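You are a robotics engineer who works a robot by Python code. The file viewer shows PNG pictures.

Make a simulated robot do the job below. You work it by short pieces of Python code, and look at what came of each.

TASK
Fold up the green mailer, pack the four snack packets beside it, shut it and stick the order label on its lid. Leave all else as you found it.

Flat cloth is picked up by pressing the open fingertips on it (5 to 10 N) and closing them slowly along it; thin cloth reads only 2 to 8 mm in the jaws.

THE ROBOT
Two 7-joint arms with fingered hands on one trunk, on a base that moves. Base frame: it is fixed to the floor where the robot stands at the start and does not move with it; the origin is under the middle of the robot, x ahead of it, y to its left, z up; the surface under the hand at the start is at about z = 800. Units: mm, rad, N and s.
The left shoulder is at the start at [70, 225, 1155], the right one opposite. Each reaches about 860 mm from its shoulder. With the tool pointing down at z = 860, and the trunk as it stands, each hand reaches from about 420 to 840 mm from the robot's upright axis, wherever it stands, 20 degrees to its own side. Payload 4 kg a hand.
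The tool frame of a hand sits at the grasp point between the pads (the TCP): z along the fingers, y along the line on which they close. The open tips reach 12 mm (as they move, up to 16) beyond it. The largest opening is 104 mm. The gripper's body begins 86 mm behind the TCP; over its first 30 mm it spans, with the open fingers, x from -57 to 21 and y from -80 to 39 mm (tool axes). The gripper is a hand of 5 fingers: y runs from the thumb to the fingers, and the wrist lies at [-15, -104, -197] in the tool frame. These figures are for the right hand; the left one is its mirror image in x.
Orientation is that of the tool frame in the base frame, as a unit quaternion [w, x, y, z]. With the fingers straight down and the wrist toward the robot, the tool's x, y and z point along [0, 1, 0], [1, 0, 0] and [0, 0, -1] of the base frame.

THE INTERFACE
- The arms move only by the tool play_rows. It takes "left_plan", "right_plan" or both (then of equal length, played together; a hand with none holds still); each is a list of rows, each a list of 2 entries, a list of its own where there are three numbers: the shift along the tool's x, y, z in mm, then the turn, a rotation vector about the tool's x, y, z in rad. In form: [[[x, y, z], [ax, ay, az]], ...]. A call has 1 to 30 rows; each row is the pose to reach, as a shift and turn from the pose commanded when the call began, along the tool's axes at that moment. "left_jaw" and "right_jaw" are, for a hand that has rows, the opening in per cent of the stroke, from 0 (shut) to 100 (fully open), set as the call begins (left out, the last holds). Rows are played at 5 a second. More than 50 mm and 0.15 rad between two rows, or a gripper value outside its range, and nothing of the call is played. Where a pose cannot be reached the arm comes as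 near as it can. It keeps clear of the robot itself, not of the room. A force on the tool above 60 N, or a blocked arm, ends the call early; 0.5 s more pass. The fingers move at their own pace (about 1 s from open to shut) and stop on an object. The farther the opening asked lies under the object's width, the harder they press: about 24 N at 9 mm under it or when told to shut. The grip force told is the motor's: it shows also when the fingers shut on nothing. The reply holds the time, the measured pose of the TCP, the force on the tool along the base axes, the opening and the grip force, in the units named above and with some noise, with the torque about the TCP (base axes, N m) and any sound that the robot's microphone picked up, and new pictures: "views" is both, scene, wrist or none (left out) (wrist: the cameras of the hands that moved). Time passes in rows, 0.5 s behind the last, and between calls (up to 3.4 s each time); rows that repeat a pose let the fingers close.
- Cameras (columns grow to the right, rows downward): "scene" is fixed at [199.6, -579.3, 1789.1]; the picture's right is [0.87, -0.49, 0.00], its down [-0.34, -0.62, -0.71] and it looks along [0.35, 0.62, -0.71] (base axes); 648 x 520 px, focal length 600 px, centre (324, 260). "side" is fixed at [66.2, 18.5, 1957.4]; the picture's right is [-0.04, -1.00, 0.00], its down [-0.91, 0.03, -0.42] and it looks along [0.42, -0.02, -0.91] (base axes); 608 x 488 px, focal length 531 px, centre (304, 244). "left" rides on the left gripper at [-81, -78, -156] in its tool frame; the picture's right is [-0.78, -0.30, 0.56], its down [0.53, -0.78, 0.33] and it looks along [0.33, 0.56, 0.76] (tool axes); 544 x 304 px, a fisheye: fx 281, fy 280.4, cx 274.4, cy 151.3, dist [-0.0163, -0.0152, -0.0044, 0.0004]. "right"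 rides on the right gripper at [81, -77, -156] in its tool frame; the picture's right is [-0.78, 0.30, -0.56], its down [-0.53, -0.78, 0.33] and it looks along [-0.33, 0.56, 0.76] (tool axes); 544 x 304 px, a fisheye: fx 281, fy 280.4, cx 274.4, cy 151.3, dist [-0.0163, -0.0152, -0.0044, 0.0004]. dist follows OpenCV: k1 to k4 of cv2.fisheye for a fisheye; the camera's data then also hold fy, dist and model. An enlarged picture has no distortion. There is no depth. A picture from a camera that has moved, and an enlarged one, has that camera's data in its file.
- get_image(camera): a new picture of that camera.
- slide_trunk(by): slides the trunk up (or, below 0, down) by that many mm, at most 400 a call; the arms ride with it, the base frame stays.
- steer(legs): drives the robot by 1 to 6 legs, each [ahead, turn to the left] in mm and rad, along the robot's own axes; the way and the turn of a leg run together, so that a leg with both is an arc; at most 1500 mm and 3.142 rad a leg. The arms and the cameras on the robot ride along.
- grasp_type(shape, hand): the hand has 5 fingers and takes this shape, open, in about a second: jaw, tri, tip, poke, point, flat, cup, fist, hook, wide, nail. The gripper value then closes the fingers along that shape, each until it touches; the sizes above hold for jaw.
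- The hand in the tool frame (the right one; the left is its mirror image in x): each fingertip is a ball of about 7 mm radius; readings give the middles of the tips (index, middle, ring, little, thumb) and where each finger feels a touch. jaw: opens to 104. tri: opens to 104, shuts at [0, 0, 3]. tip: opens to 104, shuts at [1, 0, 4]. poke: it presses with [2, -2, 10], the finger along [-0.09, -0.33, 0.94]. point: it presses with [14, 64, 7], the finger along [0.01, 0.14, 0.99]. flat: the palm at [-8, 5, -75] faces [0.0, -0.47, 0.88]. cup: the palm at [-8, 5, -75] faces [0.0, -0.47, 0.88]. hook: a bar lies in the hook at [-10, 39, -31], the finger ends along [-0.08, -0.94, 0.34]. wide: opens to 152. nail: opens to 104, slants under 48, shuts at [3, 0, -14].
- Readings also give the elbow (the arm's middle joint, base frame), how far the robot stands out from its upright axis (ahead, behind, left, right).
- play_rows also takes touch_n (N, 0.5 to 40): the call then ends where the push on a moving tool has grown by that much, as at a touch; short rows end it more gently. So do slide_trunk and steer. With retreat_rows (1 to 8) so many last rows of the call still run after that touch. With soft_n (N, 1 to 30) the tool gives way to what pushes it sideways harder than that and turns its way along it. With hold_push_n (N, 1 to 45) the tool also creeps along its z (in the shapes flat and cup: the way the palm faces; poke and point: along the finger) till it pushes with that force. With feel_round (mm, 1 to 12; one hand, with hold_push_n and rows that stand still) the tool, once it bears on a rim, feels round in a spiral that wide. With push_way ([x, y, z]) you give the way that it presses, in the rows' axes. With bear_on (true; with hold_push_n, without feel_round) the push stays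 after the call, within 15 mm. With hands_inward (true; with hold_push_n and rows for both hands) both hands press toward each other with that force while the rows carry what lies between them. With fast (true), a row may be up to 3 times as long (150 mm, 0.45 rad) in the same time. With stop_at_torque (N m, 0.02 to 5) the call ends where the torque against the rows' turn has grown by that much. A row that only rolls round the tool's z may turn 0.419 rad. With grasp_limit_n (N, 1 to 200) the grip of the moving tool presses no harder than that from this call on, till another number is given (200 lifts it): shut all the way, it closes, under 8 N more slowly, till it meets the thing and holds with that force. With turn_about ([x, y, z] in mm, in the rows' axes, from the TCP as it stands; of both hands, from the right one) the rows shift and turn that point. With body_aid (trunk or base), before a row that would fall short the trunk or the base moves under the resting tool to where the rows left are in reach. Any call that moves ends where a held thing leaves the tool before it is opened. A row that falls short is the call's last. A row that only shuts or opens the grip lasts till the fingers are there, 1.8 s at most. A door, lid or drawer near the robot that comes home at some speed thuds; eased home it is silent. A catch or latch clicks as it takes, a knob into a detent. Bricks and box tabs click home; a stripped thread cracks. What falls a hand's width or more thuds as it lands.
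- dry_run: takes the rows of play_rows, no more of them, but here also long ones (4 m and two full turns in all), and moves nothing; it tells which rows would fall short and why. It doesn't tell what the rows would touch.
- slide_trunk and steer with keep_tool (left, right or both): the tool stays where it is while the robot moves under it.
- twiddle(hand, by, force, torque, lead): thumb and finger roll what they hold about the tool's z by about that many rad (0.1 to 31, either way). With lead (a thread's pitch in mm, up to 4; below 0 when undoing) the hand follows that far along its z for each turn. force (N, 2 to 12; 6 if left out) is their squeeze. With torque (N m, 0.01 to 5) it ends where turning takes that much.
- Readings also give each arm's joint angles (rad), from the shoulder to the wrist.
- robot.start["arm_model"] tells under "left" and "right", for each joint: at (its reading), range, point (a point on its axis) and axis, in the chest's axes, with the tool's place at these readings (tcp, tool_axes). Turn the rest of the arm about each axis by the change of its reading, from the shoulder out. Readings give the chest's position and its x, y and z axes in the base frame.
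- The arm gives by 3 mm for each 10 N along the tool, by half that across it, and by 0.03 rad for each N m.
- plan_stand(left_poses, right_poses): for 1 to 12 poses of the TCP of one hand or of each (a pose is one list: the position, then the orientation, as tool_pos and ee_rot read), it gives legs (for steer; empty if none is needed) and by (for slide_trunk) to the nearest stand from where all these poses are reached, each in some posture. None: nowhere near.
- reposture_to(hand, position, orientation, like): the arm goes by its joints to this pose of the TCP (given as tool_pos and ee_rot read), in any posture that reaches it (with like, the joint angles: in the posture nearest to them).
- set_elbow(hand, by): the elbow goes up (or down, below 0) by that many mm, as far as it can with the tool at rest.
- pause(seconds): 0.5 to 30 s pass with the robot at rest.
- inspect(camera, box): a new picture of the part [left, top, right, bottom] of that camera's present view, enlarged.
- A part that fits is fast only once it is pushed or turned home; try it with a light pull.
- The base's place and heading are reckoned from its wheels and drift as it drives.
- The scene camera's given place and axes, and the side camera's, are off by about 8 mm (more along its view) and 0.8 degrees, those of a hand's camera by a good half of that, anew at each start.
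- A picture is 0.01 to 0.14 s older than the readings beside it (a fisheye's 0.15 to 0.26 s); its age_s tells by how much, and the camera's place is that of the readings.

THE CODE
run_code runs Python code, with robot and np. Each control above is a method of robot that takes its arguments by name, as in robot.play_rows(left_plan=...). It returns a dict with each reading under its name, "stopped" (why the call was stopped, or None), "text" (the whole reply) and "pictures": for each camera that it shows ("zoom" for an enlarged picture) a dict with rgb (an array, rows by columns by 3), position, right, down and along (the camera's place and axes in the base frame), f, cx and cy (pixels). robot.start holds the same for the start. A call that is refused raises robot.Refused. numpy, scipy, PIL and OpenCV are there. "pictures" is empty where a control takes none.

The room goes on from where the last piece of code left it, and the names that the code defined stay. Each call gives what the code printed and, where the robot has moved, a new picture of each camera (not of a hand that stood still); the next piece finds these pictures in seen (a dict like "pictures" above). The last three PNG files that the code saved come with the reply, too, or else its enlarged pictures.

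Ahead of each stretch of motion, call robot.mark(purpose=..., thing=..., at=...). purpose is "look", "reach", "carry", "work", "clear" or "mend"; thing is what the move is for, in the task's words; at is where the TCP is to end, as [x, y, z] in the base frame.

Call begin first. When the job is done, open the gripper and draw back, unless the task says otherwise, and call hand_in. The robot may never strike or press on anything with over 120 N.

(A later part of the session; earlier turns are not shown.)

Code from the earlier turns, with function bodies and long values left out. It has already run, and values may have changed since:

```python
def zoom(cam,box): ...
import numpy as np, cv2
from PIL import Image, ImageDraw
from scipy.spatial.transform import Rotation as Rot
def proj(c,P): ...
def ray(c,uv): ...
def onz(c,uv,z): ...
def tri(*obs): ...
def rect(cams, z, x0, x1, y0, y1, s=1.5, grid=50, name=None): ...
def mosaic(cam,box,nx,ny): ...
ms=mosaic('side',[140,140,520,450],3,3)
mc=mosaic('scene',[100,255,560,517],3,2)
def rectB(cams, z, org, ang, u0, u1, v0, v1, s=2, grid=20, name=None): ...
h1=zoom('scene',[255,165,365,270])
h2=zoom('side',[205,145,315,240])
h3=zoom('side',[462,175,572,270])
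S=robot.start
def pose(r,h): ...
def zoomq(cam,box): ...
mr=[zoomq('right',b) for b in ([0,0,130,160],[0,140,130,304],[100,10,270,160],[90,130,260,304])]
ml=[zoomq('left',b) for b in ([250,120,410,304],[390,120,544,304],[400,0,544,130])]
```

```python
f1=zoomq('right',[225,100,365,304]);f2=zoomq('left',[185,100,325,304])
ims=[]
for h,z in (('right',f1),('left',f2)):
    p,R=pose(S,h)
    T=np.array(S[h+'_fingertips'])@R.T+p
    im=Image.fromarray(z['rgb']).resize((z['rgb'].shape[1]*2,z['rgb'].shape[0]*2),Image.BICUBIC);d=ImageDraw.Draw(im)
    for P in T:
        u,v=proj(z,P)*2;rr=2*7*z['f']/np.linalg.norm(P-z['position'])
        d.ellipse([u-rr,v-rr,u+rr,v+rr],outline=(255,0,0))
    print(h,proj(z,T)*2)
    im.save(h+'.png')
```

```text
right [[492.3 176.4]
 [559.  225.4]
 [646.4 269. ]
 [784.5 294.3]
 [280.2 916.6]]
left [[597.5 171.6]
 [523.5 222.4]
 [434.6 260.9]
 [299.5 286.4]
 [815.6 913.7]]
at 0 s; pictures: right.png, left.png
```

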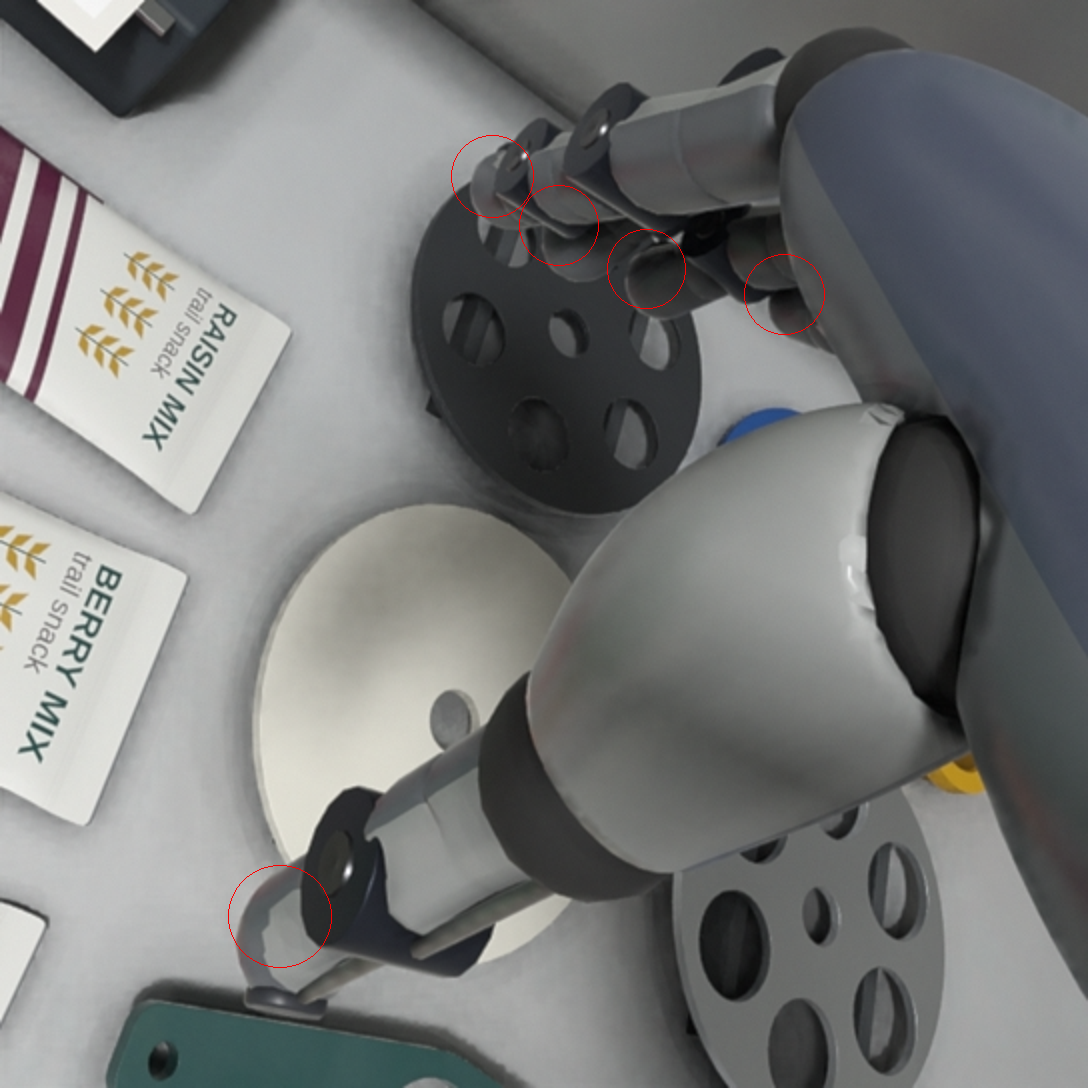

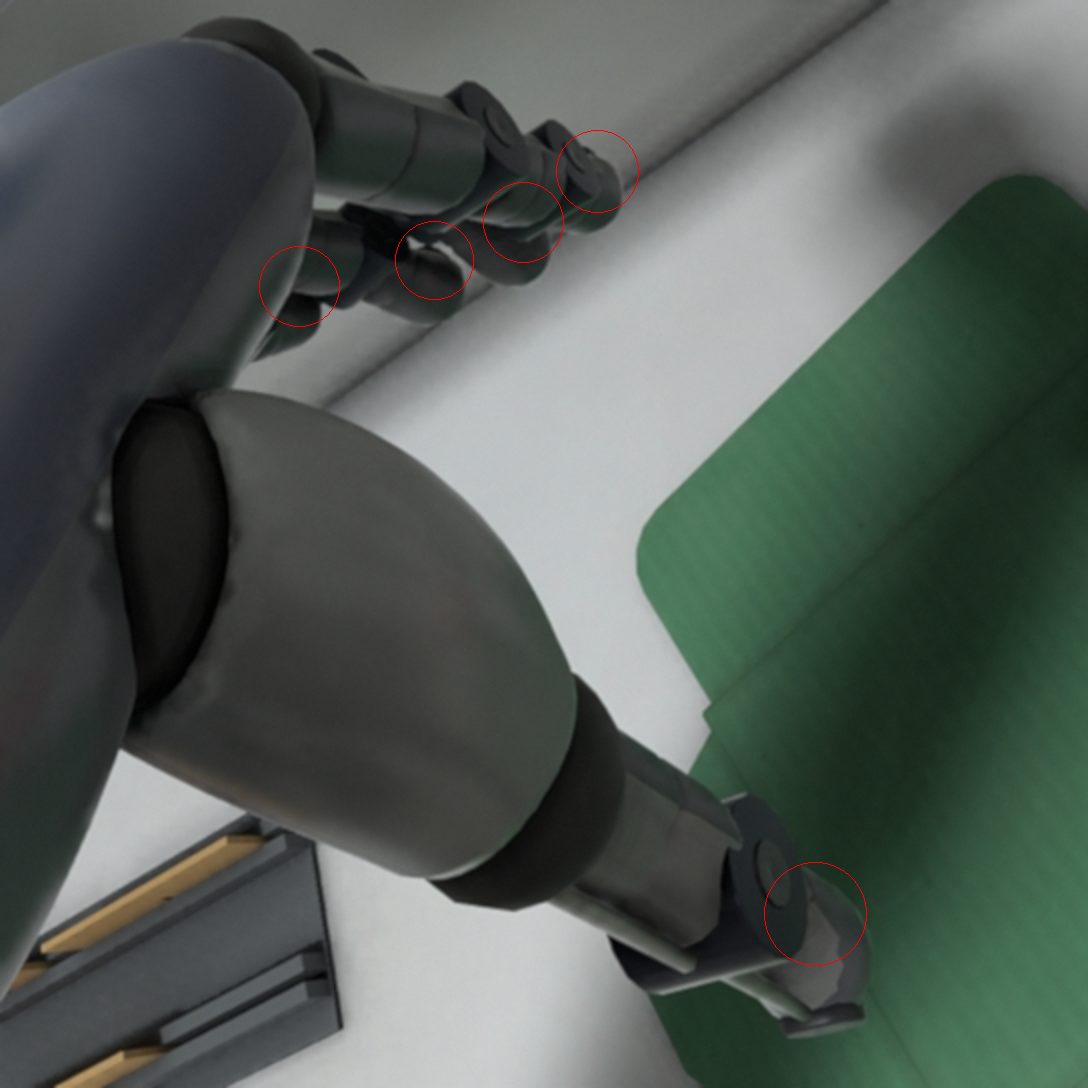

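```python
from scipy.optimize import least_squares
def corr(c,x):
    A=np.stack([c['right'],c['down'],c['along']],1)
    U,_,Vt=np.linalg.svd(A);A=U@Vt
    A2=A@Rot.from_rotvec(x[3:6]).as_matrix()
    d=dict(c);d['position']=c['position']+A@x[:3];d['right'],d['down'],d['along']=A2.T
    return d
C0={k:S['pictures'][k] for k in ('side','scene','right','left')}
def rp(u,v,z): return np.array([900-v/1.3,400-u/1.3,z])
obs={'side':(800,dict(sRB=(585,627),sRF=(612,730),sLB=(296,702),sLF=(322,805),dR1=(591,313),dR2=(607,380),eBR=(650,481),iRB=(789,536),eBL=(169,605),eFR=(739,827),lTL=(823,87),lTR=(928,102),lBL=(799,244),lBR=(904,259),pTL=(796,308),pBL=(789,418),bTL=(798,469))),
'scene':(800,dict(sRB=(565,632),sRF=(592,735),sLB=(275,706),sLF=(302,808),dR1=(573,319),eBL=(149,609),eFR=(718,831),lTL=(745,97),lTR=(851,113),wLB=(54,721),wLF=(100,900))),
'right':(802,dict(sRB=(586,616),sRF=(612,718),dR1=(591,301),dR2=(608,368),eBR=(650,471),iRB=(787,525),eFR=(738,812),lTL=(792,36),lTR=(911,54),lBL=(765,217),lBR=(884,236),pTL=(793,296),pBL=(786,408),bTL=(795,460))),
'left':(802,dict(sRB=(574,623),sRF=(601,725),sLB=(286,697),sLF=(312,800),dR1=(580,311),dR2=(596,377),eBR=(638,478),iRB=(775,531),eBL=(160,602),lTL=(852,67),lTR=(971,85),lBL=(824,247),lBR=(943,264),pTL=(785,306),pBL=(778,415),bTL=(786,465),wLB=(67,713),wLF=(111,892)))}
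names=sorted({n for k in obs for n in obs[k][1]})
O=[]  # (cam name, pinhole cam dict looking at point, uv, point name or xyz, sigma mm)
def look(c,P):
    d=P-c['position'];d/=np.linalg.norm(d)
    A=np.stack([c['right'],c['down'],c['along']],1);return np.linalg.solve(A,d)
for k,(z,dd) in obs.items():
    for n,(u,v) in dd.items(): O.append((k,C0[k],look(C0[k],rp(u,v,z)),n,0.8))
def tips(r,h):
    p,R=pose(r,h);return np.array(r[h+'_fingertips'])@R.T+p
TL,TR=tips(S,'left'),tips(S,'right')
def addtip(k,c,uv,P,s): O.append((k,c,look(c,c['position']+ray(c,uv)),P,s))
for i,uv in zip((0,1,2,4),((509,188),(578,243),(664,281),(290,942))): addtip('right',f1,np.array(uv)/2,TR[i],1.5)
for i,uv in zip((0,1,2,4),((583,192),(512,245),(428,286),(820,955))): addtip('left',f2,np.array(uv)/2,TL[i],1.5)
addtip('scene',h1,(502,352),TL[0],1.5);addtip('scene',h1,(208,453),TL[4],1.5)
addtip('side',h2,(284,441),TL[4],1.5);addtip('side',h3,(198,430),TR[4],1.5);addtip('side',h3,(115,130),TR[0],1.5)
ck=list(C0)
flat=[n for n in names if n[0] in 'sdeiw']
def res(x):
    X={k:x[6*i:6*i+6] for i,k in enumerate(ck)};P={n:x[25+3*i:28+3*i] for i,n in enumerate(names)}
    r=[]
    for k,c,dl,n,s in O:
        cc=corr(c,X[k]);d=np.stack([cc['right'],cc['down'],cc['along']],1)@dl;d/=np.linalg.norm(d)
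        Q=P[n] if isinstance(n,str) else n
        r+=list(np.cross(Q-cc['position'],d)/s)
    for k in ck:
        f=1 if k in('side','scene') else .55
        r+=list(X[k][:3]/(np.array([5,5,9])*f))+list(X[k][3:]/(0.009*f))
    r+=[(P[n][2]-x[24])/0.5 for n in flat]+[(x[24]-802)/5]
    return np.array(r)
x0=np.zeros(25+3*len(names));x0[24]=802
for i,n in enumerate(names):
    k=[k for k in obs if n in obs[k][1]][0];x0[25+3*i:28+3*i]=rp(*obs[k][1][n],802)
sol=least_squares(res,x0,x_scale='jac');x=sol.x
CX={k:x[6*i:6*i+6] for i,k in enumerate(ck)}
print('rms',np.sqrt(np.mean(sol.fun**2)),'z',x[24])
for k in ck: print(k,CX[k][:3],np.degrees(CX[k][3:]).round(2).tolist())
PP={n:x[25+3*i:28+3*i] for i,n in enumerate(names)}
for n in names: print(n,PP[n])
print(np.mean([PP[n] for n in ('sRB','sRF','sLB','sLF')],0))
```

```text
rms 0.38594157666284196 z 800.0659122056388
side [-0.7  4.5  5.4] [0.47, -0.19, 0.28]
scene [ 4.4  0.5 -2.5] [-0.08, 0.41, -0.22]
right [-1.2 -3.7 -0.3] [-0.45, -0.5, -0.13]
left [ 0.9 -2.7  0.9] [0.31, 0.15, 0.03]
bTL [ 543.8 -207.6  802.7]
dR1 [665.4 -50.2 800.1]
dR2 [614.1 -62.5 800. ]
eBL [441.9 274.4 800.1]
eBR [535.6 -94.8 800.1]
eFR [ 270.6 -162.   800. ]
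iRB [ 493.7 -200.8  800. ]
lBL [ 675.9 -194.9  874. ]
lBR [ 664.7 -270.7  873.4]
lTL [ 789.1 -212.5  875. ]
lTR [ 777.6 -288.   875.1]
pBL [ 582.3 -200.7  804.5]
pTL [ 665.8 -206.1  806. ]
sLB [367.4 177.5 800.1]
sLF [288.5 157.5 800. ]
sRB [423.7 -44.6 800.1]
sRF [344.6 -65.  800.1]
wLB [356.1 346.4 800.1]
wLF [218.6 312.  800. ]
[356.1  56.4 800.1]
at 0 s; pictures: none, as the robot has not moved
```

```python
def Z(cam,box): return corr(zoomq(cam,box),CX[cam])
full=[corr(S['pictures']['side'],CX['side'])]+[corr(c,CX['side']) for c in ms]
rect(full,800,120,950,-650,650,0.95,name='a.png')
full=[corr(S['pictures']['scene'],CX['scene'])]+[corr(c,CX['scene']) for c in mc]
rect(full,800,120,950,-650,650,0.95,name='b.png')
AM=S['arm_model']
def rodr(a,t):
    K=np.array([[0,-a[2],a[1]],[a[2],0,-a[0]],[-a[1],a[0],0]]);return np.eye(3)+np.sin(t)*K+(1-np.cos(t))*K@K
ARM={}
for h in AM:
    m=AM[h];ax=np.array(m['axis']);ax/=np.linalg.norm(ax,axis=1)[:,None]
    ARM[h]=dict(at=np.array(m['at']),rng=np.array(m['range']),pt=np.array(m['point']),ax=ax,tcp=np.array(m['tcp']),R=np.array(m['tool_axes']).T)
def fk(h,q):
    m=ARM[h];R=np.eye(3);t=np.zeros(3);pts=[];axs=[]
    for i in range(7):
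        pts.append(R@m['pt'][i]+t);axs.append(R@m['ax'][i])
        Ri=rodr(m['ax'][i],q[i]-m['at'][i]);t=t+R@(m['pt'][i]-Ri@m['pt'][i]);R=R@Ri
    return R@m['tcp']+t,R@m['R'],np.array(pts),np.array(axs)
for h in ARM:
    p,R,pts,axs=fk(h,ARM[h]['at']);print(h,np.linalg.norm(pts[3]-pts[1]),np.linalg.norm(pts[5]-pts[3]),R.T@(pts[5]-p),(R.T@axs[6]).round(3).tolist())
    p,R,pts,axs=fk(h,np.zeros(7));print(p,pts,R.round(2).tolist())
```

```text
left 330.64846892130015 310.6060044493667 [  15.1 -104.5 -197.2] [0.0, -0.602, -0.799]
[  34.7  210.  -860.3] [[  69.8  155.1    0.1]
 [  69.8  225.1    0.1]
 [  69.8  225.1  -98.9]
 [  89.9  225.1 -329.9]
 [  69.9  225.1 -429.1]
 [  70.   225.1 -639.9]
 [  70.   225.1 -694.9]] [[-0.0, 0.8, -0.6], [1.0, 0.0, -0.0], [-0.0, -0.6, -0.8]]
right 330.5497541974582 310.62007340157527 [ -15.  -104.4 -197.3] [-0.0, 0.602, 0.799]
[  34.5 -210.1 -860.2] [[  69.8 -154.9    0.1]
 [  69.8 -224.9    0.1]
 [  69.8 -224.9  -98.8]
 [  89.8 -225.  -329.8]
 [  69.8 -224.9 -429. ]
 [  69.8 -225.  -639.8]
 [  69.8 -225.1 -694.8]] [[0.0, 0.8, -0.6], [1.0, -0.0, -0.0], [-0.0, -0.6, -0.8]]
at 0 s; pictures: a.png, b.png
```

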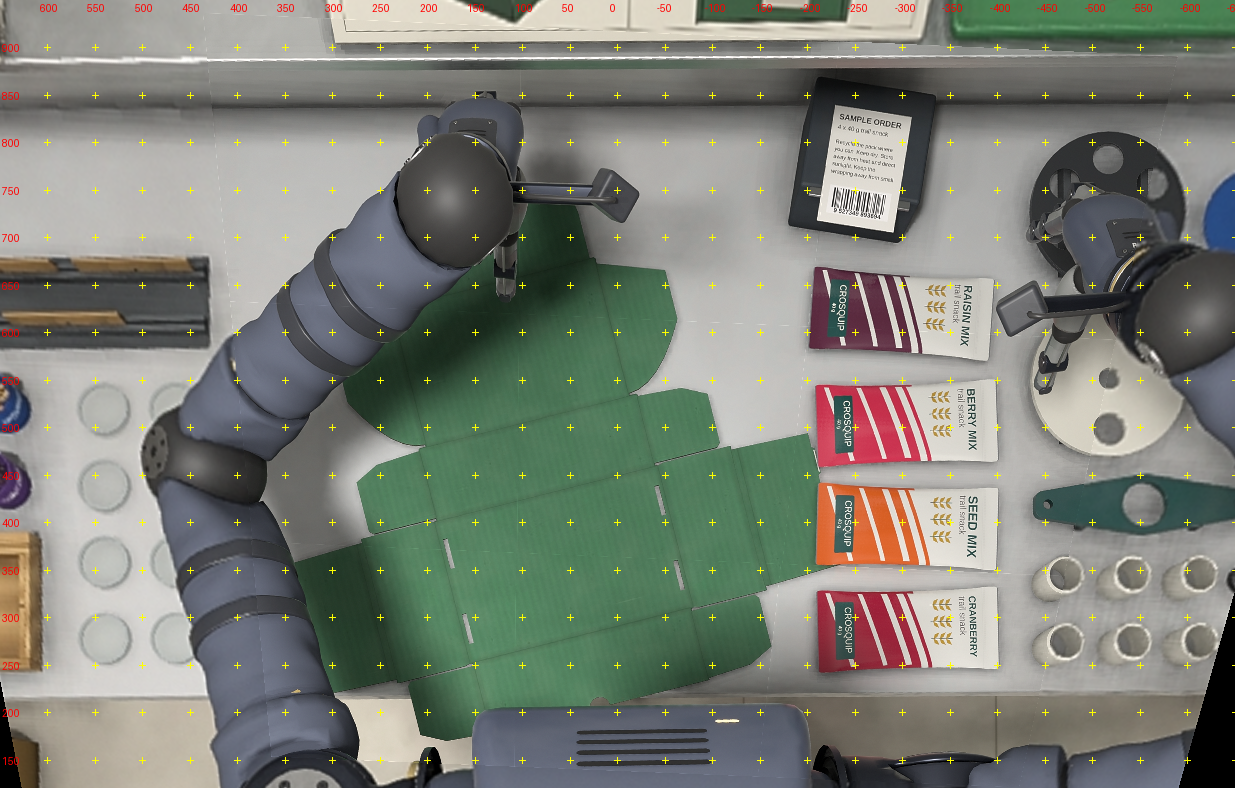

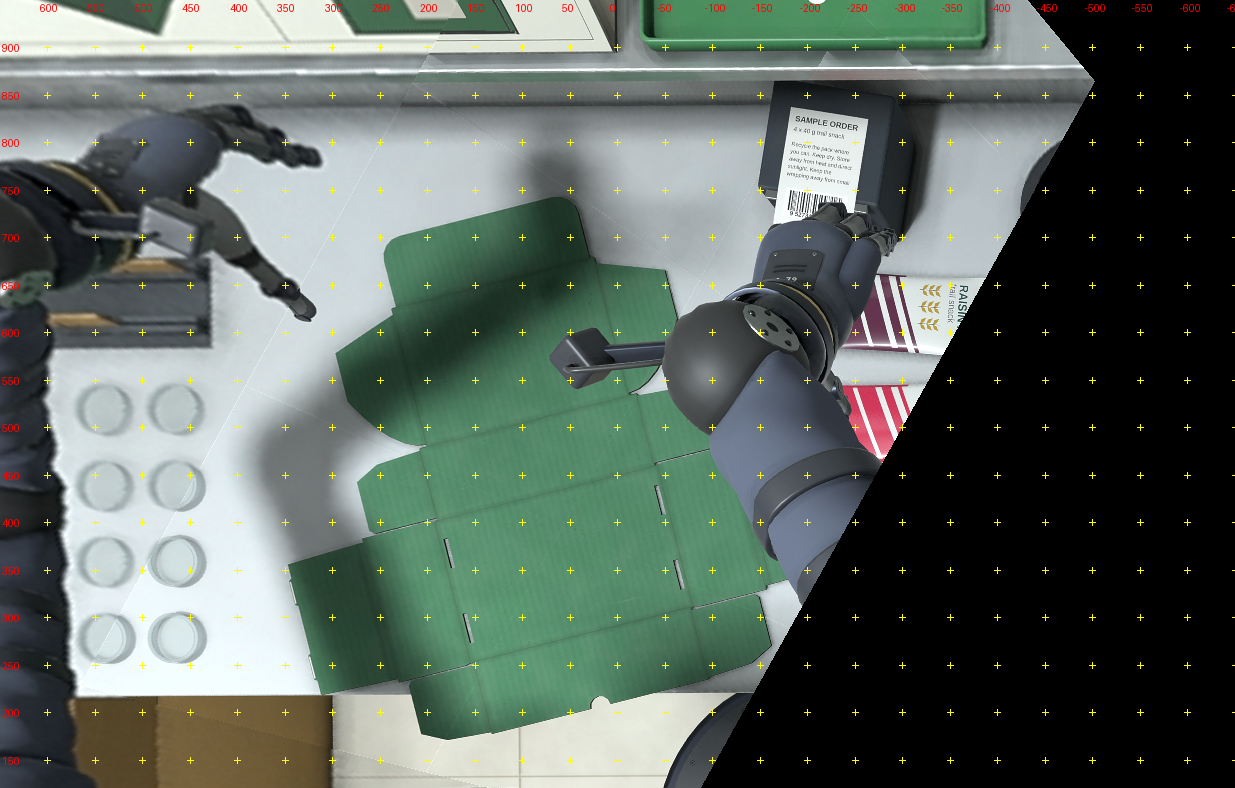

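```python
H1=corr(h1,CX['scene']);F2=corr(f2,CX['left']);H2=corr(h2,CX['side'])
p,R=pose(S,'left')
for n,a,b in (('iMCP',(452,213),(255,85)),('iPIP',(490,300),(497,123)),('iDIP',(504,337),(573,153)),('itip',(502,352),(583,192)),('tCMC',(305,228),(190,500)),('tMCP',(253,333),(525,810)),('tIP',(233,419),(773,873)),('ttip',(208,453),(820,955))):
    P,e=tri((H1,a),(F2,np.array(b)/2));print(n,R.T@(P-p),e)
# silhouette of the hand on its own y-z plane
def planeimg(cams,o,eu,ev,u0,u1,v0,v1,s=3,grid=20,name=None):
    H=int((v1-v0)*s);W=int((u1-u0)*s)
    V,U=np.meshgrid(v1-(np.arange(H)+.5)/s,u0+(np.arange(W)+.5)/s,indexing='ij')
    P=np.asarray(o,float)+U[...,None]*np.asarray(eu)+V[...,None]*np.asarray(ev)
    out=np.zeros((H,W,3),np.uint8)
    if isinstance(cams,dict):cams=[cams]
    for c in cams:
        uv=proj(c,P).astype(np.float32)-0.5
        im=cv2.remap(c['rgb'],uv[...,0],uv[...,1],cv2.INTER_CUBIC)
        m=(uv[...,0]>=0)&(uv[...,0]<=c['rgb'].shape[1]-1)&(uv[...,1]>=0)&(uv[...,1]<=c['rgb'].shape[0]-1)&((P-c['position'])@c['along']>0)
        out[m]=im[m]
    im=Image.fromarray(out);d=ImageDraw.Draw(im)
    if grid:
        for v in np.arange(np.ceil(v0/grid)*grid,v1,grid):
            d.text((2,(v1-v)*s-5),str(int(v)),fill=(255,0,0))
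            for u in np.arange(np.ceil(u0/grid)*grid,u1,grid):
                a,b=(u-u0)*s,(v1-v)*s
                d.line([a-2,b,a+2,b],fill=(255,255,0));d.line([a,b-2,a,b+2],fill=(255,255,0))
        for u in np.arange(np.ceil(u0/grid)*grid,u1,grid): d.text(((u-u0)*s-8,2),str(int(u)),fill=(255,0,0))
    if name: im.save(name)
    return im
hh=Z('scene',[200,120,370,275])
planeimg(hh,p,R[:,1],-R[:,2],-200,100,-30,290,name='a.png')
hh2=Z('scene',[290,330,510,500])
pr,Rr=pose(S,'right')
planeimg(hh2,pr+Rr[:,0]*-15,Rr[:,1],-Rr[:,2],-200,100,-30,290,name='b.png')
```

```text
iMCP [ -8.6  33.8 -75.5] [0.5 0.5]
iPIP [-14.1  46.8 -34.7] [0.2 0.2]
iDIP [-12.9  54.  -12.5] [0.4 0.4]
itip [-5.4 58.3  2.2] [0. 0.]
tCMC [ -8.3 -22.6 -91.5] [0.9 0.9]
tMCP [ -6.7 -44.2 -54. ] [1.1 1.1]
tIP [ -9.9 -53.2 -19.9] [0.2 0.2]
ttip [ -1.8 -59.9   0.4] [0. 0.]
at 0 s; pictures: a.png, b.png
```

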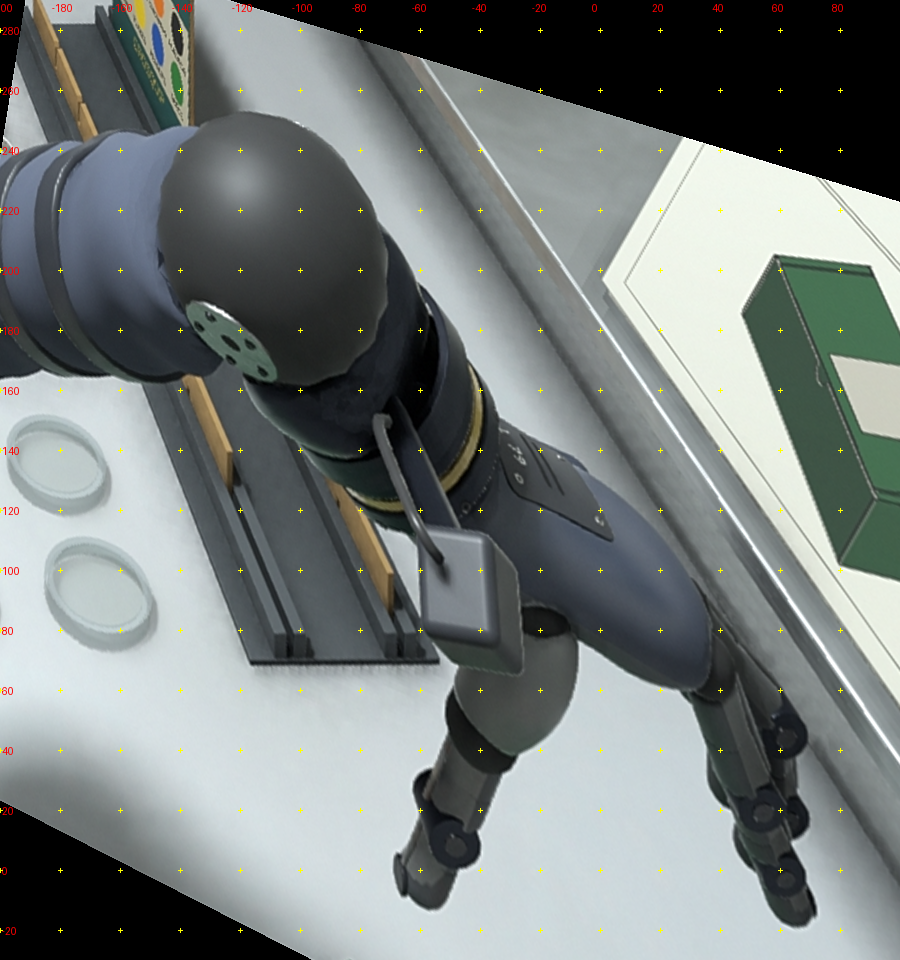

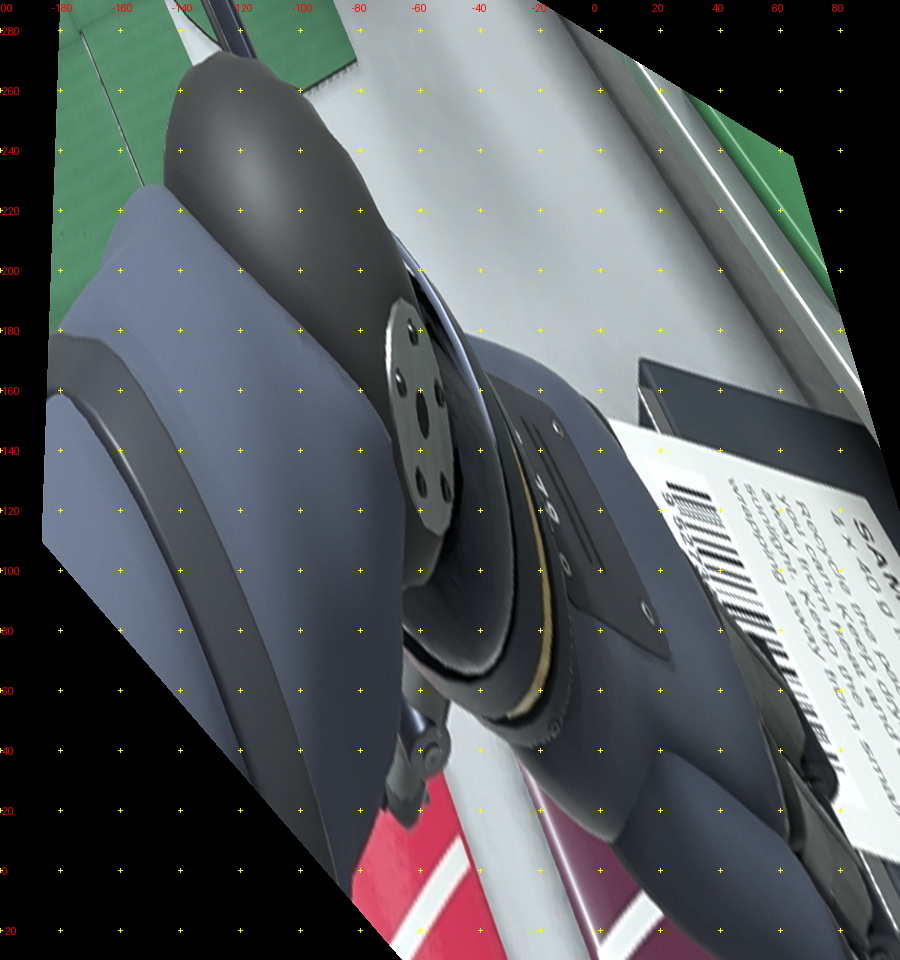

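```python
lib=r'''
import numpy as np
from scipy.spatial.transform import Rotation as Rot, Slerp
from scipy.interpolate import PchipInterpolator
from PIL import Image, ImageDraw
D=np.radians
def Rx(d): return Rot.from_euler('x',d,degrees=True).as_matrix()
def Ry(d): return Rot.from_euler('y',d,degrees=True).as_matrix()
def Rz(d): return Rot.from_euler('z',d,degrees=True).as_matrix()
R0=np.array([[0,1,0],[1,0,0],[0,0,-1.]]).T
def ori(yaw=0,pitch=0,roll=0,spin=0):
    """standard pose (fingers down, tool y ahead); spin about the fingers (ccw from above), roll about tool y (+ tips go left), pitch (+ tips go ahead), yaw about vertical"""
    return Rz(yaw)@Ry(-pitch)@Rx(roll)@Rz(spin)@R0
def zy(z,y):
    z=np.array(z,float);z/=np.linalg.norm(z);y=np.array(y,float);y-=z*(y@z);y/=np.linalg.norm(y)
    return np.stack([np.cross(y,z),y,z],1)
def V(*a): return np.array(a,float)
def tipsT(h,w):
    t=1-w/104.
    o=np.array([[6,59,3],[-11,59,4],[-28,60,0],[-43,57,-19],[0,-59,2.]]);s=np.array([[6,7,4],[-11,7,4],[-27,8,0],[-42,10,-12],[0,-7.5,3.]])
    T=o+(s-o)*t
    if h=='left':T[:,0]*=-1
    return T
def handcaps(h,w):
    t=1-w/104.;T=tipsT('right',w);C=[]
    def mix(a,b): return V(*a)*(1-t)+V(*b)*t
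    F=[((7,34,-75),mix((6,47,-35),(6,23,-33)),mix((6,54,-12),(6,14,-11))),
       ((-11,35,-77),mix((-11,62,-40),(-11,34,-32)),mix((-11,62,-13),(-11,18,-10))),
       ((-28,31,-79),mix((-28,56,-42),(-28,30,-35)),mix((-28,60,-16),(-28,17,-13))),
       ((-44,22,-83),mix((-44,42,-53),(-43,20,-46)),mix((-43,51,-33),(-42,14,-27)))]
    for i,(m,p,d) in enumerate(F):
        n='imrl'[i];C+=[(n+'1',V(*m),p,9.),(n+'2',p,d,8.5),(n+'3',d,T[i],7.3)]
    c=V(6,-22,-92);m=mix((4,-44,-54),(3,-33,-50));p=mix((0,-53,-20),(0,-19,-18))
    C+=[('t1',c+V(0,-6,8),m+V(0,3,-8),17.),('t2',m,p,10.),('t3',p,T[4],7.8)]
    for x in (8,-15,-40): C.append(('palm',V(x,24,-84),V(-15+(x+15)*.6,-35,-118),16.))
    ax=V(0,.602,.799);W=V(-15,-104.4,-197.3)
    C+=[('cuff',W+ax*40,W+ax*60,43.),('wrist',W,W+ax*10,47.),('cam',V(86,-86,-168),V(83,-80,-160),22.),('stalk',V(20,-80,-165),V(80,-84,-166),10.)]
    if h=='left': C=[(n,a*V(-1,1,1),b*V(-1,1,1),r) for n,a,b,r in C]
    return C
def capsW(h,p,R,w): return [(n,R@a+p,R@b+p,r) for n,a,b,r in handcaps(h,w)]
# mailer: own axes a (to the back), b (left), h (up); angles in degrees of fold
def hinge(o,ax,deg):
    M=np.eye(4);R=Rot.from_rotvec(V(*ax)*D(deg)).as_matrix();M[:3,:3]=R;M[:3,3]=V(*o)-R@V(*o);return M
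def panels(A,org,yaw,z=799.3,tilt=None):
    g=lambda k:A.get(k,0);B=np.eye(4);B[:3,:3]=Rz(yaw);B[:3,3]=[org[0],org[1],z]
    if tilt: B=hinge((tilt[0],0,z),(0,-1,0),tilt[1])@B
    P={}
    def add(n,M,poly): P[n]=np.array([(M@V(a,b,0,1))[:3] for a,b in poly])
    add('base',B,[(-76.5,-121),(76.5,-121),(76.5,121),(-76.5,121)])
    F=B@hinge((-76.5,0,0),(0,1,0),g('front'));add('front',F,[(-76.5,-118),(-154,-118),(-154,118),(-76.5,118)])
    K=B@hinge((76.5,0,0),(0,-1,0),g('back'));add('back',K,[(76.5,-118),(155,-118),(155,118),(76.5,118)])
    L=K@hinge((155,0,0),(0,-1,0),g('lid'));add('lid',L,[(155,-110),(304,-110),(304,110),(155,110)])
    T=L@hinge((304,0,0),(0,-1,0),g('tuck'));add('tuck',T,[(304,-105),(356,-105),(370,-99),(376,-85),(376,85),(370,99),(356,105),(304,105)])
    for s,n in ((1,'L'),(-1,'R')):
        ear=[(79.5,118),(79.5,186),(84,190),(137,190),(150,165),(153,118)]
        add('ef'+n,F@hinge((0,s*118,0),(s,0,0),g('ef'+n)),[(-a,s*b) for a,b in ear])
        add('eb'+n,K@hinge((0,s*118,0),(s,0,0),g('eb'+n)),[(a,s*b) for a,b in ear])
        add('dust'+n,L@hinge((0,s*110,0),(s,0,0),g('dust'+n)),[(a,s*b) for a,b in [(158,110),(162,128),(174,145),(195,163),(221,179),(274,179),(297,110)]])
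        O=B@hinge((0,s*121,0),(s,0,0),g('out'+n));add('out'+n,O,[(-78,s*121),(-78,s*200.5),(78,s*200.5),(78,s*121)])
        i=g('in'+n);Sx=O@hinge((0,s*200.5,0),(s,0,0),i/2);I=Sx@hinge((0,s*206.5,0),(s,0,0),i/2)
        add('strip'+n,Sx,[(-74,s*200.5),(-74,s*206.5),(74,s*206.5),(74,s*200.5)])
        add('in'+n,I,[(-74,s*206.5),(-71,s*283),(71,s*283),(74,s*206.5)])
    return P
def ptpoly(X,poly):
    n=np.cross(poly[1]-poly[0],poly[2]-poly[1]);n/=np.linalg.norm(n)
    d=(X-poly[0])@n;ins=np.ones(len(X),bool);best=np.full(len(X),1e9)
    for i in range(len(poly)):
        a,b=poly[i],poly[(i+1)%len(poly)];e=b-a
        ins&=(np.cross(e,X-a)@n)>=0
        t=np.clip((X-a)@e/(e@e),0,1);best=np.minimum(best,np.linalg.norm(X-a-t[:,None]*e,axis=1))
    return np.where(ins,abs(d),best)
def spheres(C):
    X=[];r=[];nm=[]
    for n,a,b,rr in C:
        k=max(2,int(np.linalg.norm(b-a)/4)+1)
        for t in np.linspace(0,1,k): X.append(a+(b-a)*t);r.append(rr);nm.append(n)
    return np.array(X),np.array(r),np.array(nm)
TABLE=np.array([[219,-700,798.5],[839,-700,798.5],[839,700,798.5],[219,700,798.5]])
def clear(C,P,lim=12,other=None):
    X,r,nm=spheres(C);out=[]
    for n,poly in list(P.items())+[('table',TABLE)]:
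        d=ptpoly(X,poly)-r-(0 if n=='table' else .8);i=d.argmin()
        if d[i]<lim: out.append(f'{n}:{nm[i]} {d[i]:.0f}')
    if other is not None:
        Y,s,on=spheres(other);d=np.linalg.norm(X[:,None]-Y[None],axis=2)-r[:,None]-s[None];i,j=np.unravel_index(d.argmin(),d.shape)
        if d[i,j]<40: out.append(f'HAND {nm[i]}-{on[j]} {d[i,j]:.0f}')
    return out
def smooth(keys,step=45,rstep=0.14,ease=True,n=None):
    """keys: list of (p,R); rows along a smooth curve through them"""
    P=np.array([k[0] for k in keys]);Rs=Rot.from_matrix([k[1] for k in keys])
    seg=np.maximum(np.linalg.norm(np.diff(P,axis=0),axis=1)/step,(Rs[:-1].inv()*Rs[1:]).magnitude()/rstep)+1e-6
    s=np.r_[0,np.cumsum(seg)];f=PchipInterpolator(s,P);sl=Slerp(s,Rs)
    N=n or max(1,int(np.ceil(s[-1])))
    while True:
        u=np.linspace(0,1,N+1)
        if ease and N>2: u=u-0.35*np.sin(2*np.pi*u)/(2*np.pi)
        t=np.clip(u*s[-1],0,s[-1]);Q=f(t);RR=sl(t)
        ok=np.linalg.norm(np.diff(Q,axis=0),axis=1).max()<=min(49,step*1.25) and (RR[:-1].inv()*RR[1:]).magnitude().max()<=0.147
        if ok or n: break
        N+=1
    return [(Q[i],RR[i].as_matrix()) for i in range(1,N+1)]
'''
open('lib.py','w').write(lib);exec(lib)
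def ik(h,p,R,q0,chest,iters=80):
    m=ARM[h];q=np.array(q0,float);lo,hi=m['rng'].T;p=p-chest
    for it in range(iters):
        pc,Rc,pts,axs=fk(h,q)
        e=np.r_[(p-pc)/200,Rot.from_matrix(R@Rc.T).as_rotvec()]
        J=np.vstack([np.cross(axs,pc-pts).T/200,axs.T])
        Ji=J.T@np.linalg.inv(J@J.T+0.003*np.eye(6))
        u=(q-(lo+hi)/2)/((hi-lo)/2);g=-u**5*0.4
        dq=Ji@e+(np.eye(7)-Ji@J)@g*(it<iters-15)
        q=np.clip(q+dq*min(1,0.3/max(abs(dq).max(),1e-9)),lo,hi)
    pc,Rc,pts,axs=fk(h,q)
    return q,np.linalg.norm(p-pc),Rot.from_matrix(R@Rc.T).magnitude(),np.minimum(q-lo,hi-q),pts+chest
def chain(h,poses,q0,chest,show=True):
    q=q0
    for n,(p,R) in poses:
        q,ep,er,mg,pts=ik(h,p,R,q,chest)
        if show: print(f'{n:10s} err {ep:4.0f} {er:.2f} margin j{mg.argmin()+1} {mg.min():.2f} q',q,'elb',pts[3].round(),'wr',pts[5].round())
    return q
side=C0['side'];print(onz(side,(245,420),1300),onz(side,(412,418),1300))
```

```text
[ 142.3   85.3 1300. ] [ 137.1 -112.1 1300. ]
at 0 s; pictures: none, as the robot has not moved
```

```python
xc,yc,zt=262,112,800
def at_tip(h,P,R,w,i=1): return (V(*P)-R@tipsT(h,w)[i],R)
def lidpose(phi,roll,pit,r=135,b=-122,base=(xc+76.5,799.3)):
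    er=V(np.cos(D(phi)),0,np.sin(D(phi)));n=V(-np.sin(D(phi)),0,np.cos(D(phi)))
    P=V(base[0],yc+b,base[1])+er*r-n*8
    y=V(np.sin(D(roll)),0,-np.cos(D(roll)))
    R=zy(V(0,1,0)-y*0.18+V(0,0,-np.tan(D(pit))),y)
    return at_tip('right',P,R,104)
def frontpose(phi,pitch,yaw=0,w=30,r=58,b=-50):
    er=V(-np.cos(D(phi)),0,np.sin(D(phi)));n=V(np.sin(D(phi)),0,np.cos(D(phi)))
    return at_tip('right',V(xc-76.5,yc+b,799.3)+er*r-n*8,ori(yaw,pitch),w,4)
Lhold=(V(xc-36,yc+40,815),ori())
Lside=(V(xc,yc+65,812),ori(-90,0))
Rk=[('lid20',lidpose(20,30,0)),('lid55',lidpose(55,55,5)),('lid90',lidpose(90,85,15)),('lid125',lidpose(125,110,25)),
('ear0',(V(xc+95,yc-170,840),ori(90,40))),('ear120',(V(xc+20,yc-95,840),ori(60,30))),
('mid',(V(xc-130,yc-150,900),ori(30,40))),
('fr-10',frontpose(-10,55,15)),('fr45',frontpose(45,30,10)),('fr90',frontpose(90,-5)),('fr125',frontpose(125,-30)),
('ef0',(V(xc-76,yc-170,850),ori(0,0))),('ef120',(V(xc-30,yc-92,850),ori(120,0))),
('wing0',(V(xc-60,yc-240,800),ori(20,60))),('wing90',(V(xc,yc-130,930),ori(90,30))),('lock',(V(xc-15,yc-118,830),ori(90,0)))]
for sx,tz in ((-270,1155),(-270,1100)):
    ch=V(sx,0,tz);print(sx,tz)
    chain('left',[('hold',Lhold),('side',Lside)],ARM['left']['at'],ch)
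    chain('right',Rk,ARM['right']['at'],ch)
```

```text
-270 1155
hold       err    0 0.00 margin j4 0.43 q [ 0.9  0.8 -1.3  2.1  0.5 -1.4  1.3] elb [  -6.  450. 1010.] wr [ 122.  167. 1012.]
side       err    0 0.00 margin j6 0.77 q [ 0.9  0.8 -1.   1.5  1.7 -1.2 -1.1] elb [   9.  439. 1015.] wr [ 277.  281. 1009.]
lid20      err  342 0.75 margin j1 0.00 q [-1.2  2.5  1.2  1.3  2.9 -0.5  0.8] elb [  60. -398. 1264.] wr [ 325. -236. 1274.]
lid55      err  303 0.69 margin j1 0.00 q [-1.2  2.3  1.3  1.7  2.9 -0.2  0.4] elb [  25. -448. 1250.] wr [ 244. -229. 1258.]
lid90      err   59 0.10 margin j1 0.00 q [-1.2  2.6  0.5  1.7  1.6  0.6  1.7] elb [  65. -396. 1254.] wr [ 228. -248. 1036.]
lid125     err   49 0.10 margin j1 0.00 q [-1.2  2.6  0.4  2.   1.8  0.8  0.9] elb [  64. -398. 1253.] wr [ 157. -244.  999.]
ear0       err  256 0.43 margin j1 0.00 q [-1.2  2.6  0.5  1.1  0.9  1.2  0.7] elb [  64. -397. 1254.] wr [ 346. -381. 1123.]
ear120     err  160 0.27 margin j1 0.00 q [-1.2  2.6  0.6  1.8  2.   0.5 -0.3] elb [  65. -395. 1255.] wr [ 218. -219. 1050.]
mid        err  151 0.36 margin j1 0.00 q [-1.2  2.6  0.5  2.5  2.6  1.7 -0.9] elb [  65. -396. 1254.] wr [   1. -184. 1037.]
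fr-10      err  541 2.68 margin j1 0.00 q [-1.2  2.6  0.9  2.1  0.7  2.  -3. ] elb [  65. -391. 1260.] wr [ 142. -131. 1110.]
fr45       err  338 1.16 margin j1 0.00 q [-1.2  2.6  0.6  2.5  0.2 -2.  -3. ] elb [  65. -395. 1255.] wr [  16. -169. 1048.]
fr90       err  228 1.47 margin j2 0.00 q [-1.   2.6  0.6  2.1  0.9 -0.7 -3. ] elb [  45. -395. 1296.] wr [ 144. -192. 1083.]
fr125      err  288 2.21 margin j1 0.00 q [-1.2  2.6  1.4  1.7  1.8 -1.1 -3. ] elb [  64. -388. 1269.] wr [ 223. -122. 1282.]
ef0        err  132 1.15 margin j2 0.00 q [-1.   2.6  0.4  2.3  0.6 -0.8 -3. ] elb [  41. -398. 1300.] wr [  91. -214. 1055.]
ef120      err  340 0.97 margin j1 0.00 q [-1.2  2.6  1.6  1.8 -1.   0.9 -3. ] elb [  62. -388. 1273.] wr [ 171. -107. 1347.]
wing0      err  369 1.42 margin j1 0.00 q [-1.2  2.6  0.   2.1 -2.9  2.   0.8] elb [  61. -404. 1250.] wr [  61. -311.  953.]
wing90     err  658 2.37 margin j1 0.00 q [-1.2  2.6 -0.5  1.5 -2.9  2.   1.9] elb [  54. -413. 1250.] wr [ 110. -568.  986.]
lock       err  140 0.44 margin j1 0.00 q [-1.2  2.6  0.6  1.6 -2.9 -0.4 -1.7] elb [  65. -396. 1255.] wr [ 260. -263. 1053.]
-270 1100
hold       err    0 0.00 margin j4 0.36 q [ 1.2  0.8 -1.4  2.2  0.6 -1.4  1.3] elb [  16.  459. 1011.] wr [ 122.  167. 1012.]
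side       err    0 0.00 margin j6 0.72 q [ 1.1  0.8 -1.1  1.5  1.7 -1.3 -1. ] elb [ 16. 449. 989.] wr [ 277.  281. 1009.]
lid20      err  288 0.63 margin j1 0.00 q [-1.2  2.6  1.2  1.2  2.9 -0.6  0.9] elb [  65. -389. 1211.] wr [ 336. -238. 1226.]
lid55      err  225 0.52 margin j1 0.00 q [-1.2  2.4  1.3  1.6  2.9 -0.3  0.6] elb [  37. -433. 1199.] wr [ 271. -229. 1197.]
lid90      err    0 0.00 margin j1 0.00 q [-1.2  2.5  0.6  1.8  1.5  0.5  1.8] elb [  60. -404. 1198.] wr [ 220. -227.  999.]
lid125     err    0 0.00 margin j1 0.01 q [-1.1  2.5  0.5  2.   1.7  0.6  1. ] elb [  48. -423. 1194.] wr [ 145. -232.  969.]
ear0       err  204 0.35 margin j1 0.00 q [-1.2  2.6  0.5  1.1  0.8  1.2  0.9] elb [  65. -396. 1199.] wr [ 349. -369. 1077.]
ear120     err  100 0.17 margin j1 0.00 q [-1.2  2.6  0.7  1.8 -1.1 -0.4  2.8] elb [  65. -393. 1202.] wr [ 213. -191. 1019.]
mid        err   96 0.24 margin j1 0.00 q [-1.2  2.6  0.6  2.5 -0.4 -1.5  2.2] elb [  65. -395. 1200.] wr [   5. -167.  998.]
fr-10      err  359 1.15 margin j1 0.00 q [-1.2  2.6  0.6  2.4 -2.9  2.   0.2] elb [  65. -396. 1200.] wr [  26. -177.  982.]
fr45       err  287 0.73 margin j1 0.00 q [-1.2  2.6  1.   2.5 -2.8  2.  -0.6] elb [  65. -391. 1206.] wr [  15. -123. 1056.]
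fr90       err  190 0.44 margin j1 0.00 q [-1.2  2.6  1.2  2.  -2.   1.3 -1.2] elb [  65. -389. 1210.] wr [ 153. -101. 1134.]
fr125      err  210 0.46 margin j1 0.00 q [-1.2  2.6  1.1  1.6 -1.4  1.1 -1.7] elb [  65. -389. 1209.] wr [ 264. -156. 1158.]
ef0        err   63 0.16 margin j1 0.00 q [-1.2  2.6  1.   2.2 -2.2  1.2 -1.2] elb [  65. -390. 1207.] wr [  97. -111. 1075.]
ef120      err  152 0.63 margin j2 0.00 q [-1.1  2.6  0.6  1.5 -2.9 -0.9 -1.9] elb [  60. -395. 1213.] wr [ 296. -281. 1046.]
wing0      err  302 1.34 margin j1 0.00 q [-1.2  2.6  0.1  2.3 -2.9  2.   0.7] elb [  62. -403. 1195.] wr [  30. -283.  910.]
wing90     err  554 2.58 margin j1 0.00 q [-1.2  2.6 -0.5  2.5 -2.9  2.   0.5] elb [  56. -412. 1194.] wr [ -98. -355.  931.]
lock       err  117 0.46 margin j2 0.00 q [-1.1  2.6  0.6  1.6 -2.9 -0.5 -1.6] elb [  57. -396. 1217.] wr [ 259. -259. 1025.]
at 0 s; pictures: none, as the robot has not moved
```

```python
for h in ARM: print(h,fk(h,np.zeros(7))[3].round(2).tolist())
seed=V(0.9,0.8,-1.0,1.5,1.7,-1.2,-1.1)
for sx,tz in ((-270,1155),):
    ch=V(sx,0,tz);print(sx,tz)
    for sd in (V(0.9,0.6,-0.8,1.2,0,1,0),V(0.9,0.6,0.8,1.2,0,-1,0),V(0.9,0.6,-0.8,1.2,0,-1,0)):
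        chain('right',Rk,sd,ch);print()
```

```text
left [[0.0, -1.0, 0.0], [1.0, 0.0, 0.0], [-0.0, 0.0, 1.0], [0.0, -1.0, 0.0], [-0.0, 0.0, 1.0], [0.0, -1.0, 0.0], [-0.0, 0.0, 1.0]]
right [[0.0, -1.0, 0.0], [-1.0, -0.0, -0.0], [0.0, -0.0, -1.0], [0.0, -1.0, 0.0], [0.0, -0.0, -1.0], [0.0, -1.0, 0.0], [-0.0, -0.0, -1.0]]
-270 1155
lid20      err    0 0.00 margin j4 0.28 q [ 1.1  0.1 -0.9  0.3 -1.   1.1 -2.2] elb [ 104. -256. 1029.] wr [ 402. -237.  944.]
lid55      err    0 0.00 margin j2 0.87 q [ 0.9  0.5 -0.8  1.2 -1.3  0.8 -2.1] elb [  37. -361.  969.] wr [ 318. -230.  993.]
lid90      err    0 0.00 margin j7 0.69 q [ 0.7  0.7 -0.9  1.7 -1.5  0.5 -2.3] elb [ -17. -424.  965.] wr [ 220. -227.  999.]
lid125     err    0 0.00 margin j7 0.29 q [ 0.6  0.9 -1.   1.9 -1.5  0.3 -2.7] elb [ -61. -464.  974.] wr [ 145. -232.  969.]
ear0       err   71 2.04 margin j7 0.00 q [ 1.1  0.1 -0.3  0.1 -1.4  1.5 -3. ] elb [ 105. -250. 1031.] wr [ 392. -273.  915.]
ear120     err    0 0.00 margin j5 0.39 q [ 1.2  0.7 -1.7  1.7 -2.5  0.1 -2.6] elb [  55. -411. 1056.] wr [ 201. -154.  959.]
mid        err   41 0.29 margin j5 0.00 q [-0.3  0.2 -0.4  2.5 -2.9  0.8 -3. ] elb [-274. -298.  841.] wr [ -40. -157.  990.]
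fr-10      err   22 0.89 margin j5 0.00 q [-0.6 -0.3 -0.5  1.9 -2.9 -0.2 -3. ] elb [-356. -120.  883.] wr [-68. -17. 830.]
fr45       err    0 0.00 margin j5 0.12 q [ 1.7 -0.2 -2.4  2.1 -2.7  1.7 -0.6] elb [ 118. -141. 1191.] wr [-27.  18. 967.]
fr90       err    0 0.00 margin j2 0.51 q [ 1.6  0.1 -1.9  1.8 -2.2  1.3 -1.3] elb [ 129. -244. 1172.] wr [ 113.   47. 1064.]
fr125      err    0 0.00 margin j2 0.49 q [ 1.5  0.1 -1.8  1.3 -1.7  1.3 -1.9] elb [ 129. -236. 1129.] wr [ 241.   47. 1066.]
ef0        err    0 0.00 margin j4 0.36 q [ 1.6  0.5 -1.9  2.2 -2.4  1.4 -1.3] elb [  98. -367. 1145.] wr [  82.  -73. 1047.]
ef120      err   51 0.11 margin j3 0.00 q [ 1.9 -0.  -2.6  1.3 -2.9 -0.9 -2. ] elb [ 114. -204. 1257.] wr [ 292.  -41. 1062.]
wing0      err    5 0.23 margin j5 0.00 q [-0.4  0.3 -0.3  1.9 -2.9 -0.2 -3. ] elb [-293. -320.  852.] wr [  -2. -219.  809.]
wing90     err    0 0.00 margin j3 0.14 q [ 1.9  0.5 -2.4  1.5 -2.6 -0.7 -2.1] elb [  87. -370. 1232.] wr [ 277. -207. 1049.]
lock       err   29 0.06 margin j3 0.00 q [ 1.9  0.1 -2.6  1.5 -2.9 -0.4 -1.7] elb [ 112. -258. 1257.] wr [ 260.  -96. 1037.]

lid20      err    0 0.00 margin j4 0.28 q [ 1.1 -0.1  0.5  0.3  0.7 -1.4  0.9] elb [ 102. -217. 1021.] wr [ 402. -237.  944.]
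lid55      err    0 0.00 margin j2 0.71 q [ 0.7  0.3 -0.5  1.2  1.5 -1.   1.1] elb [  25. -316.  931.] wr [ 318. -230.  993.]
lid90      err    0 0.00 margin j4 0.79 q [ 0.5  0.5 -0.5  1.7  1.4 -0.8  0.8] elb [ -40. -367.  903.] wr [ 220. -227.  999.]
lid125     err    0 0.00 margin j4 0.56 q [ 0.3  0.6 -0.5  1.9  1.4 -0.7  0.4] elb [-105. -397.  889.] wr [ 145. -232.  969.]
ear0       err    0 0.00 margin j6 0.53 q [ 0.9  0.2 -0.4  0.7  1.8 -1.5 -1.6] elb [  65. -282.  966.] wr [ 372. -265.  924.]
ear120     err    0 0.00 margin j4 0.81 q [ 0.5  0.4 -0.7  1.7  1.1 -0.7 -0.5] elb [ -32. -351.  900.] wr [ 200. -154.  959.]
mid        err    0 0.00 margin j4 0.03 q [-0.1  0.5 -0.6  2.5 -0.2 -0.8  0.5] elb [-222. -373.  861.] wr [ -40. -154.  984.]
fr-10      err    0 0.00 margin j2 0.21 q [-0.5 -0.2 -0.6  1.9  0.7  0.2 -1.1] elb [-343. -150.  867.] wr [-70.  -7. 829.]
fr45       err    0 0.00 margin j4 0.41 q [ 0.1  0.1 -1.   2.1 -0.7 -1.3  0.8] elb [-156. -229.  828.] wr [-27.  18. 967.]
fr90       err    0 0.00 margin j6 0.45 q [ 1.4  0.2 -1.7  1.8  0.8 -1.6  1.7] elb [ 122. -262. 1092.] wr [ 113.   47. 1064.]
fr125      err    0 0.00 margin j2 0.50 q [ 1.4  0.1 -1.6  1.3  1.3 -1.4  1.3] elb [ 126. -239. 1102.] wr [ 241.   47. 1066.]
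ef0        err    0 0.00 margin j4 0.36 q [ 1.3  0.6 -1.6  2.2  0.6 -1.6  1.6] elb [  76. -383. 1066.] wr [  82.  -73. 1047.]
ef120      err    0 0.00 margin j6 0.63 q [ 1.2  0.3 -1.3  1.3  1.8 -1.4 -1.2] elb [  99. -302. 1037.] wr [ 297.  -63. 1047.]
wing0      err    0 0.00 margin j4 0.59 q [-0.2  0.6 -0.6  1.9  1.2  0.4 -0.8] elb [-242. -402.  879.] wr [  -2. -218.  808.]
wing90     err    0 0.00 margin j6 0.79 q [ 0.8  0.5 -0.6  1.5  1.8 -1.2 -1. ] elb [  24. -360.  953.] wr [ 277. -207. 1049.]
lock       err    0 0.00 margin j2 0.85 q [ 1.   0.4 -1.2  1.5  1.5 -1.2 -0.7] elb [  66. -351. 1005.] wr [ 262. -110. 1027.]

lid20      err    0 0.00 margin j4 0.28 q [ 1.1  0.1 -0.2  0.3  1.4 -1.3  0.9] elb [ 100. -238. 1018.] wr [ 402. -237.  944.]
lid55      err    0 0.00 margin j2 0.72 q [ 0.7  0.3 -0.5  1.2  1.5 -1.   1.1] elb [  26. -319.  933.] wr [ 318. -230.  993.]
lid90      err    0 0.00 margin j4 0.79 q [ 0.5  0.5 -0.5  1.7  1.4 -0.8  0.8] elb [ -40. -368.  904.] wr [ 220. -227.  999.]
lid125     err    0 0.00 margin j4 0.56 q [ 0.3  0.6 -0.5  1.9  1.4 -0.7  0.4] elb [-105. -398.  890.] wr [ 145. -232.  969.]
ear0       err    0 0.00 margin j6 0.53 q [ 0.9  0.2 -0.4  0.7  1.8 -1.5 -1.6] elb [  65. -282.  966.] wr [ 372. -265.  924.]
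ear120     err    0 0.00 margin j4 0.81 q [ 0.5  0.4 -0.7  1.7  1.1 -0.7 -0.5] elb [ -32. -351.  900.] wr [ 200. -154.  959.]
mid        err    0 0.00 margin j4 0.03 q [-0.1  0.5 -0.6  2.5 -0.2 -0.8  0.5] elb [-222. -373.  861.] wr [ -40. -154.  984.]
fr-10      err    0 0.00 margin j2 0.21 q [-0.5 -0.2 -0.6  1.9  0.7  0.2 -1.1] elb [-343. -150.  867.] wr [-70.  -7. 829.]
fr45       err    0 0.00 margin j4 0.41 q [ 0.1  0.1 -1.   2.1 -0.7 -1.3  0.8] elb [-156. -229.  828.] wr [-27.  18. 967.]
fr90       err    0 0.00 margin j6 0.45 q [ 1.4  0.2 -1.7  1.8  0.8 -1.6  1.7] elb [ 122. -262. 1092.] wr [ 113.   47. 1064.]
fr125      err    0 0.00 margin j2 0.50 q [ 1.4  0.1 -1.6  1.3  1.3 -1.4  1.3] elb [ 126. -239. 1102.] wr [ 241.   47. 1066.]
ef0        err    0 0.00 margin j4 0.36 q [ 1.3  0.6 -1.6  2.2  0.6 -1.6  1.6] elb [  76. -383. 1066.] wr [  82.  -73. 1047.]
ef120      err    0 0.00 margin j6 0.63 q [ 1.2  0.3 -1.3  1.3  1.8 -1.4 -1.2] elb [  99. -302. 1037.] wr [ 297.  -63. 1047.]
wing0      err    0 0.00 margin j4 0.59 q [-0.2  0.6 -0.6  1.9  1.2  0.4 -0.8] elb [-242. -402.  879.] wr [  -2. -218.  808.]
wing90     err    0 0.00 margin j6 0.79 q [ 0.8  0.5 -0.6  1.5  1.8 -1.2 -1. ] elb [  24. -360.  953.] wr [ 277. -207. 1049.]
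lock       err    0 0.00 margin j2 0.85 q [ 1.   0.4 -1.2  1.5  1.5 -1.2 -0.7] elb [  66. -351. 1005.] wr [ 262. -110. 1027.]
at 0 s; pictures: none, as the robot has not moved
```

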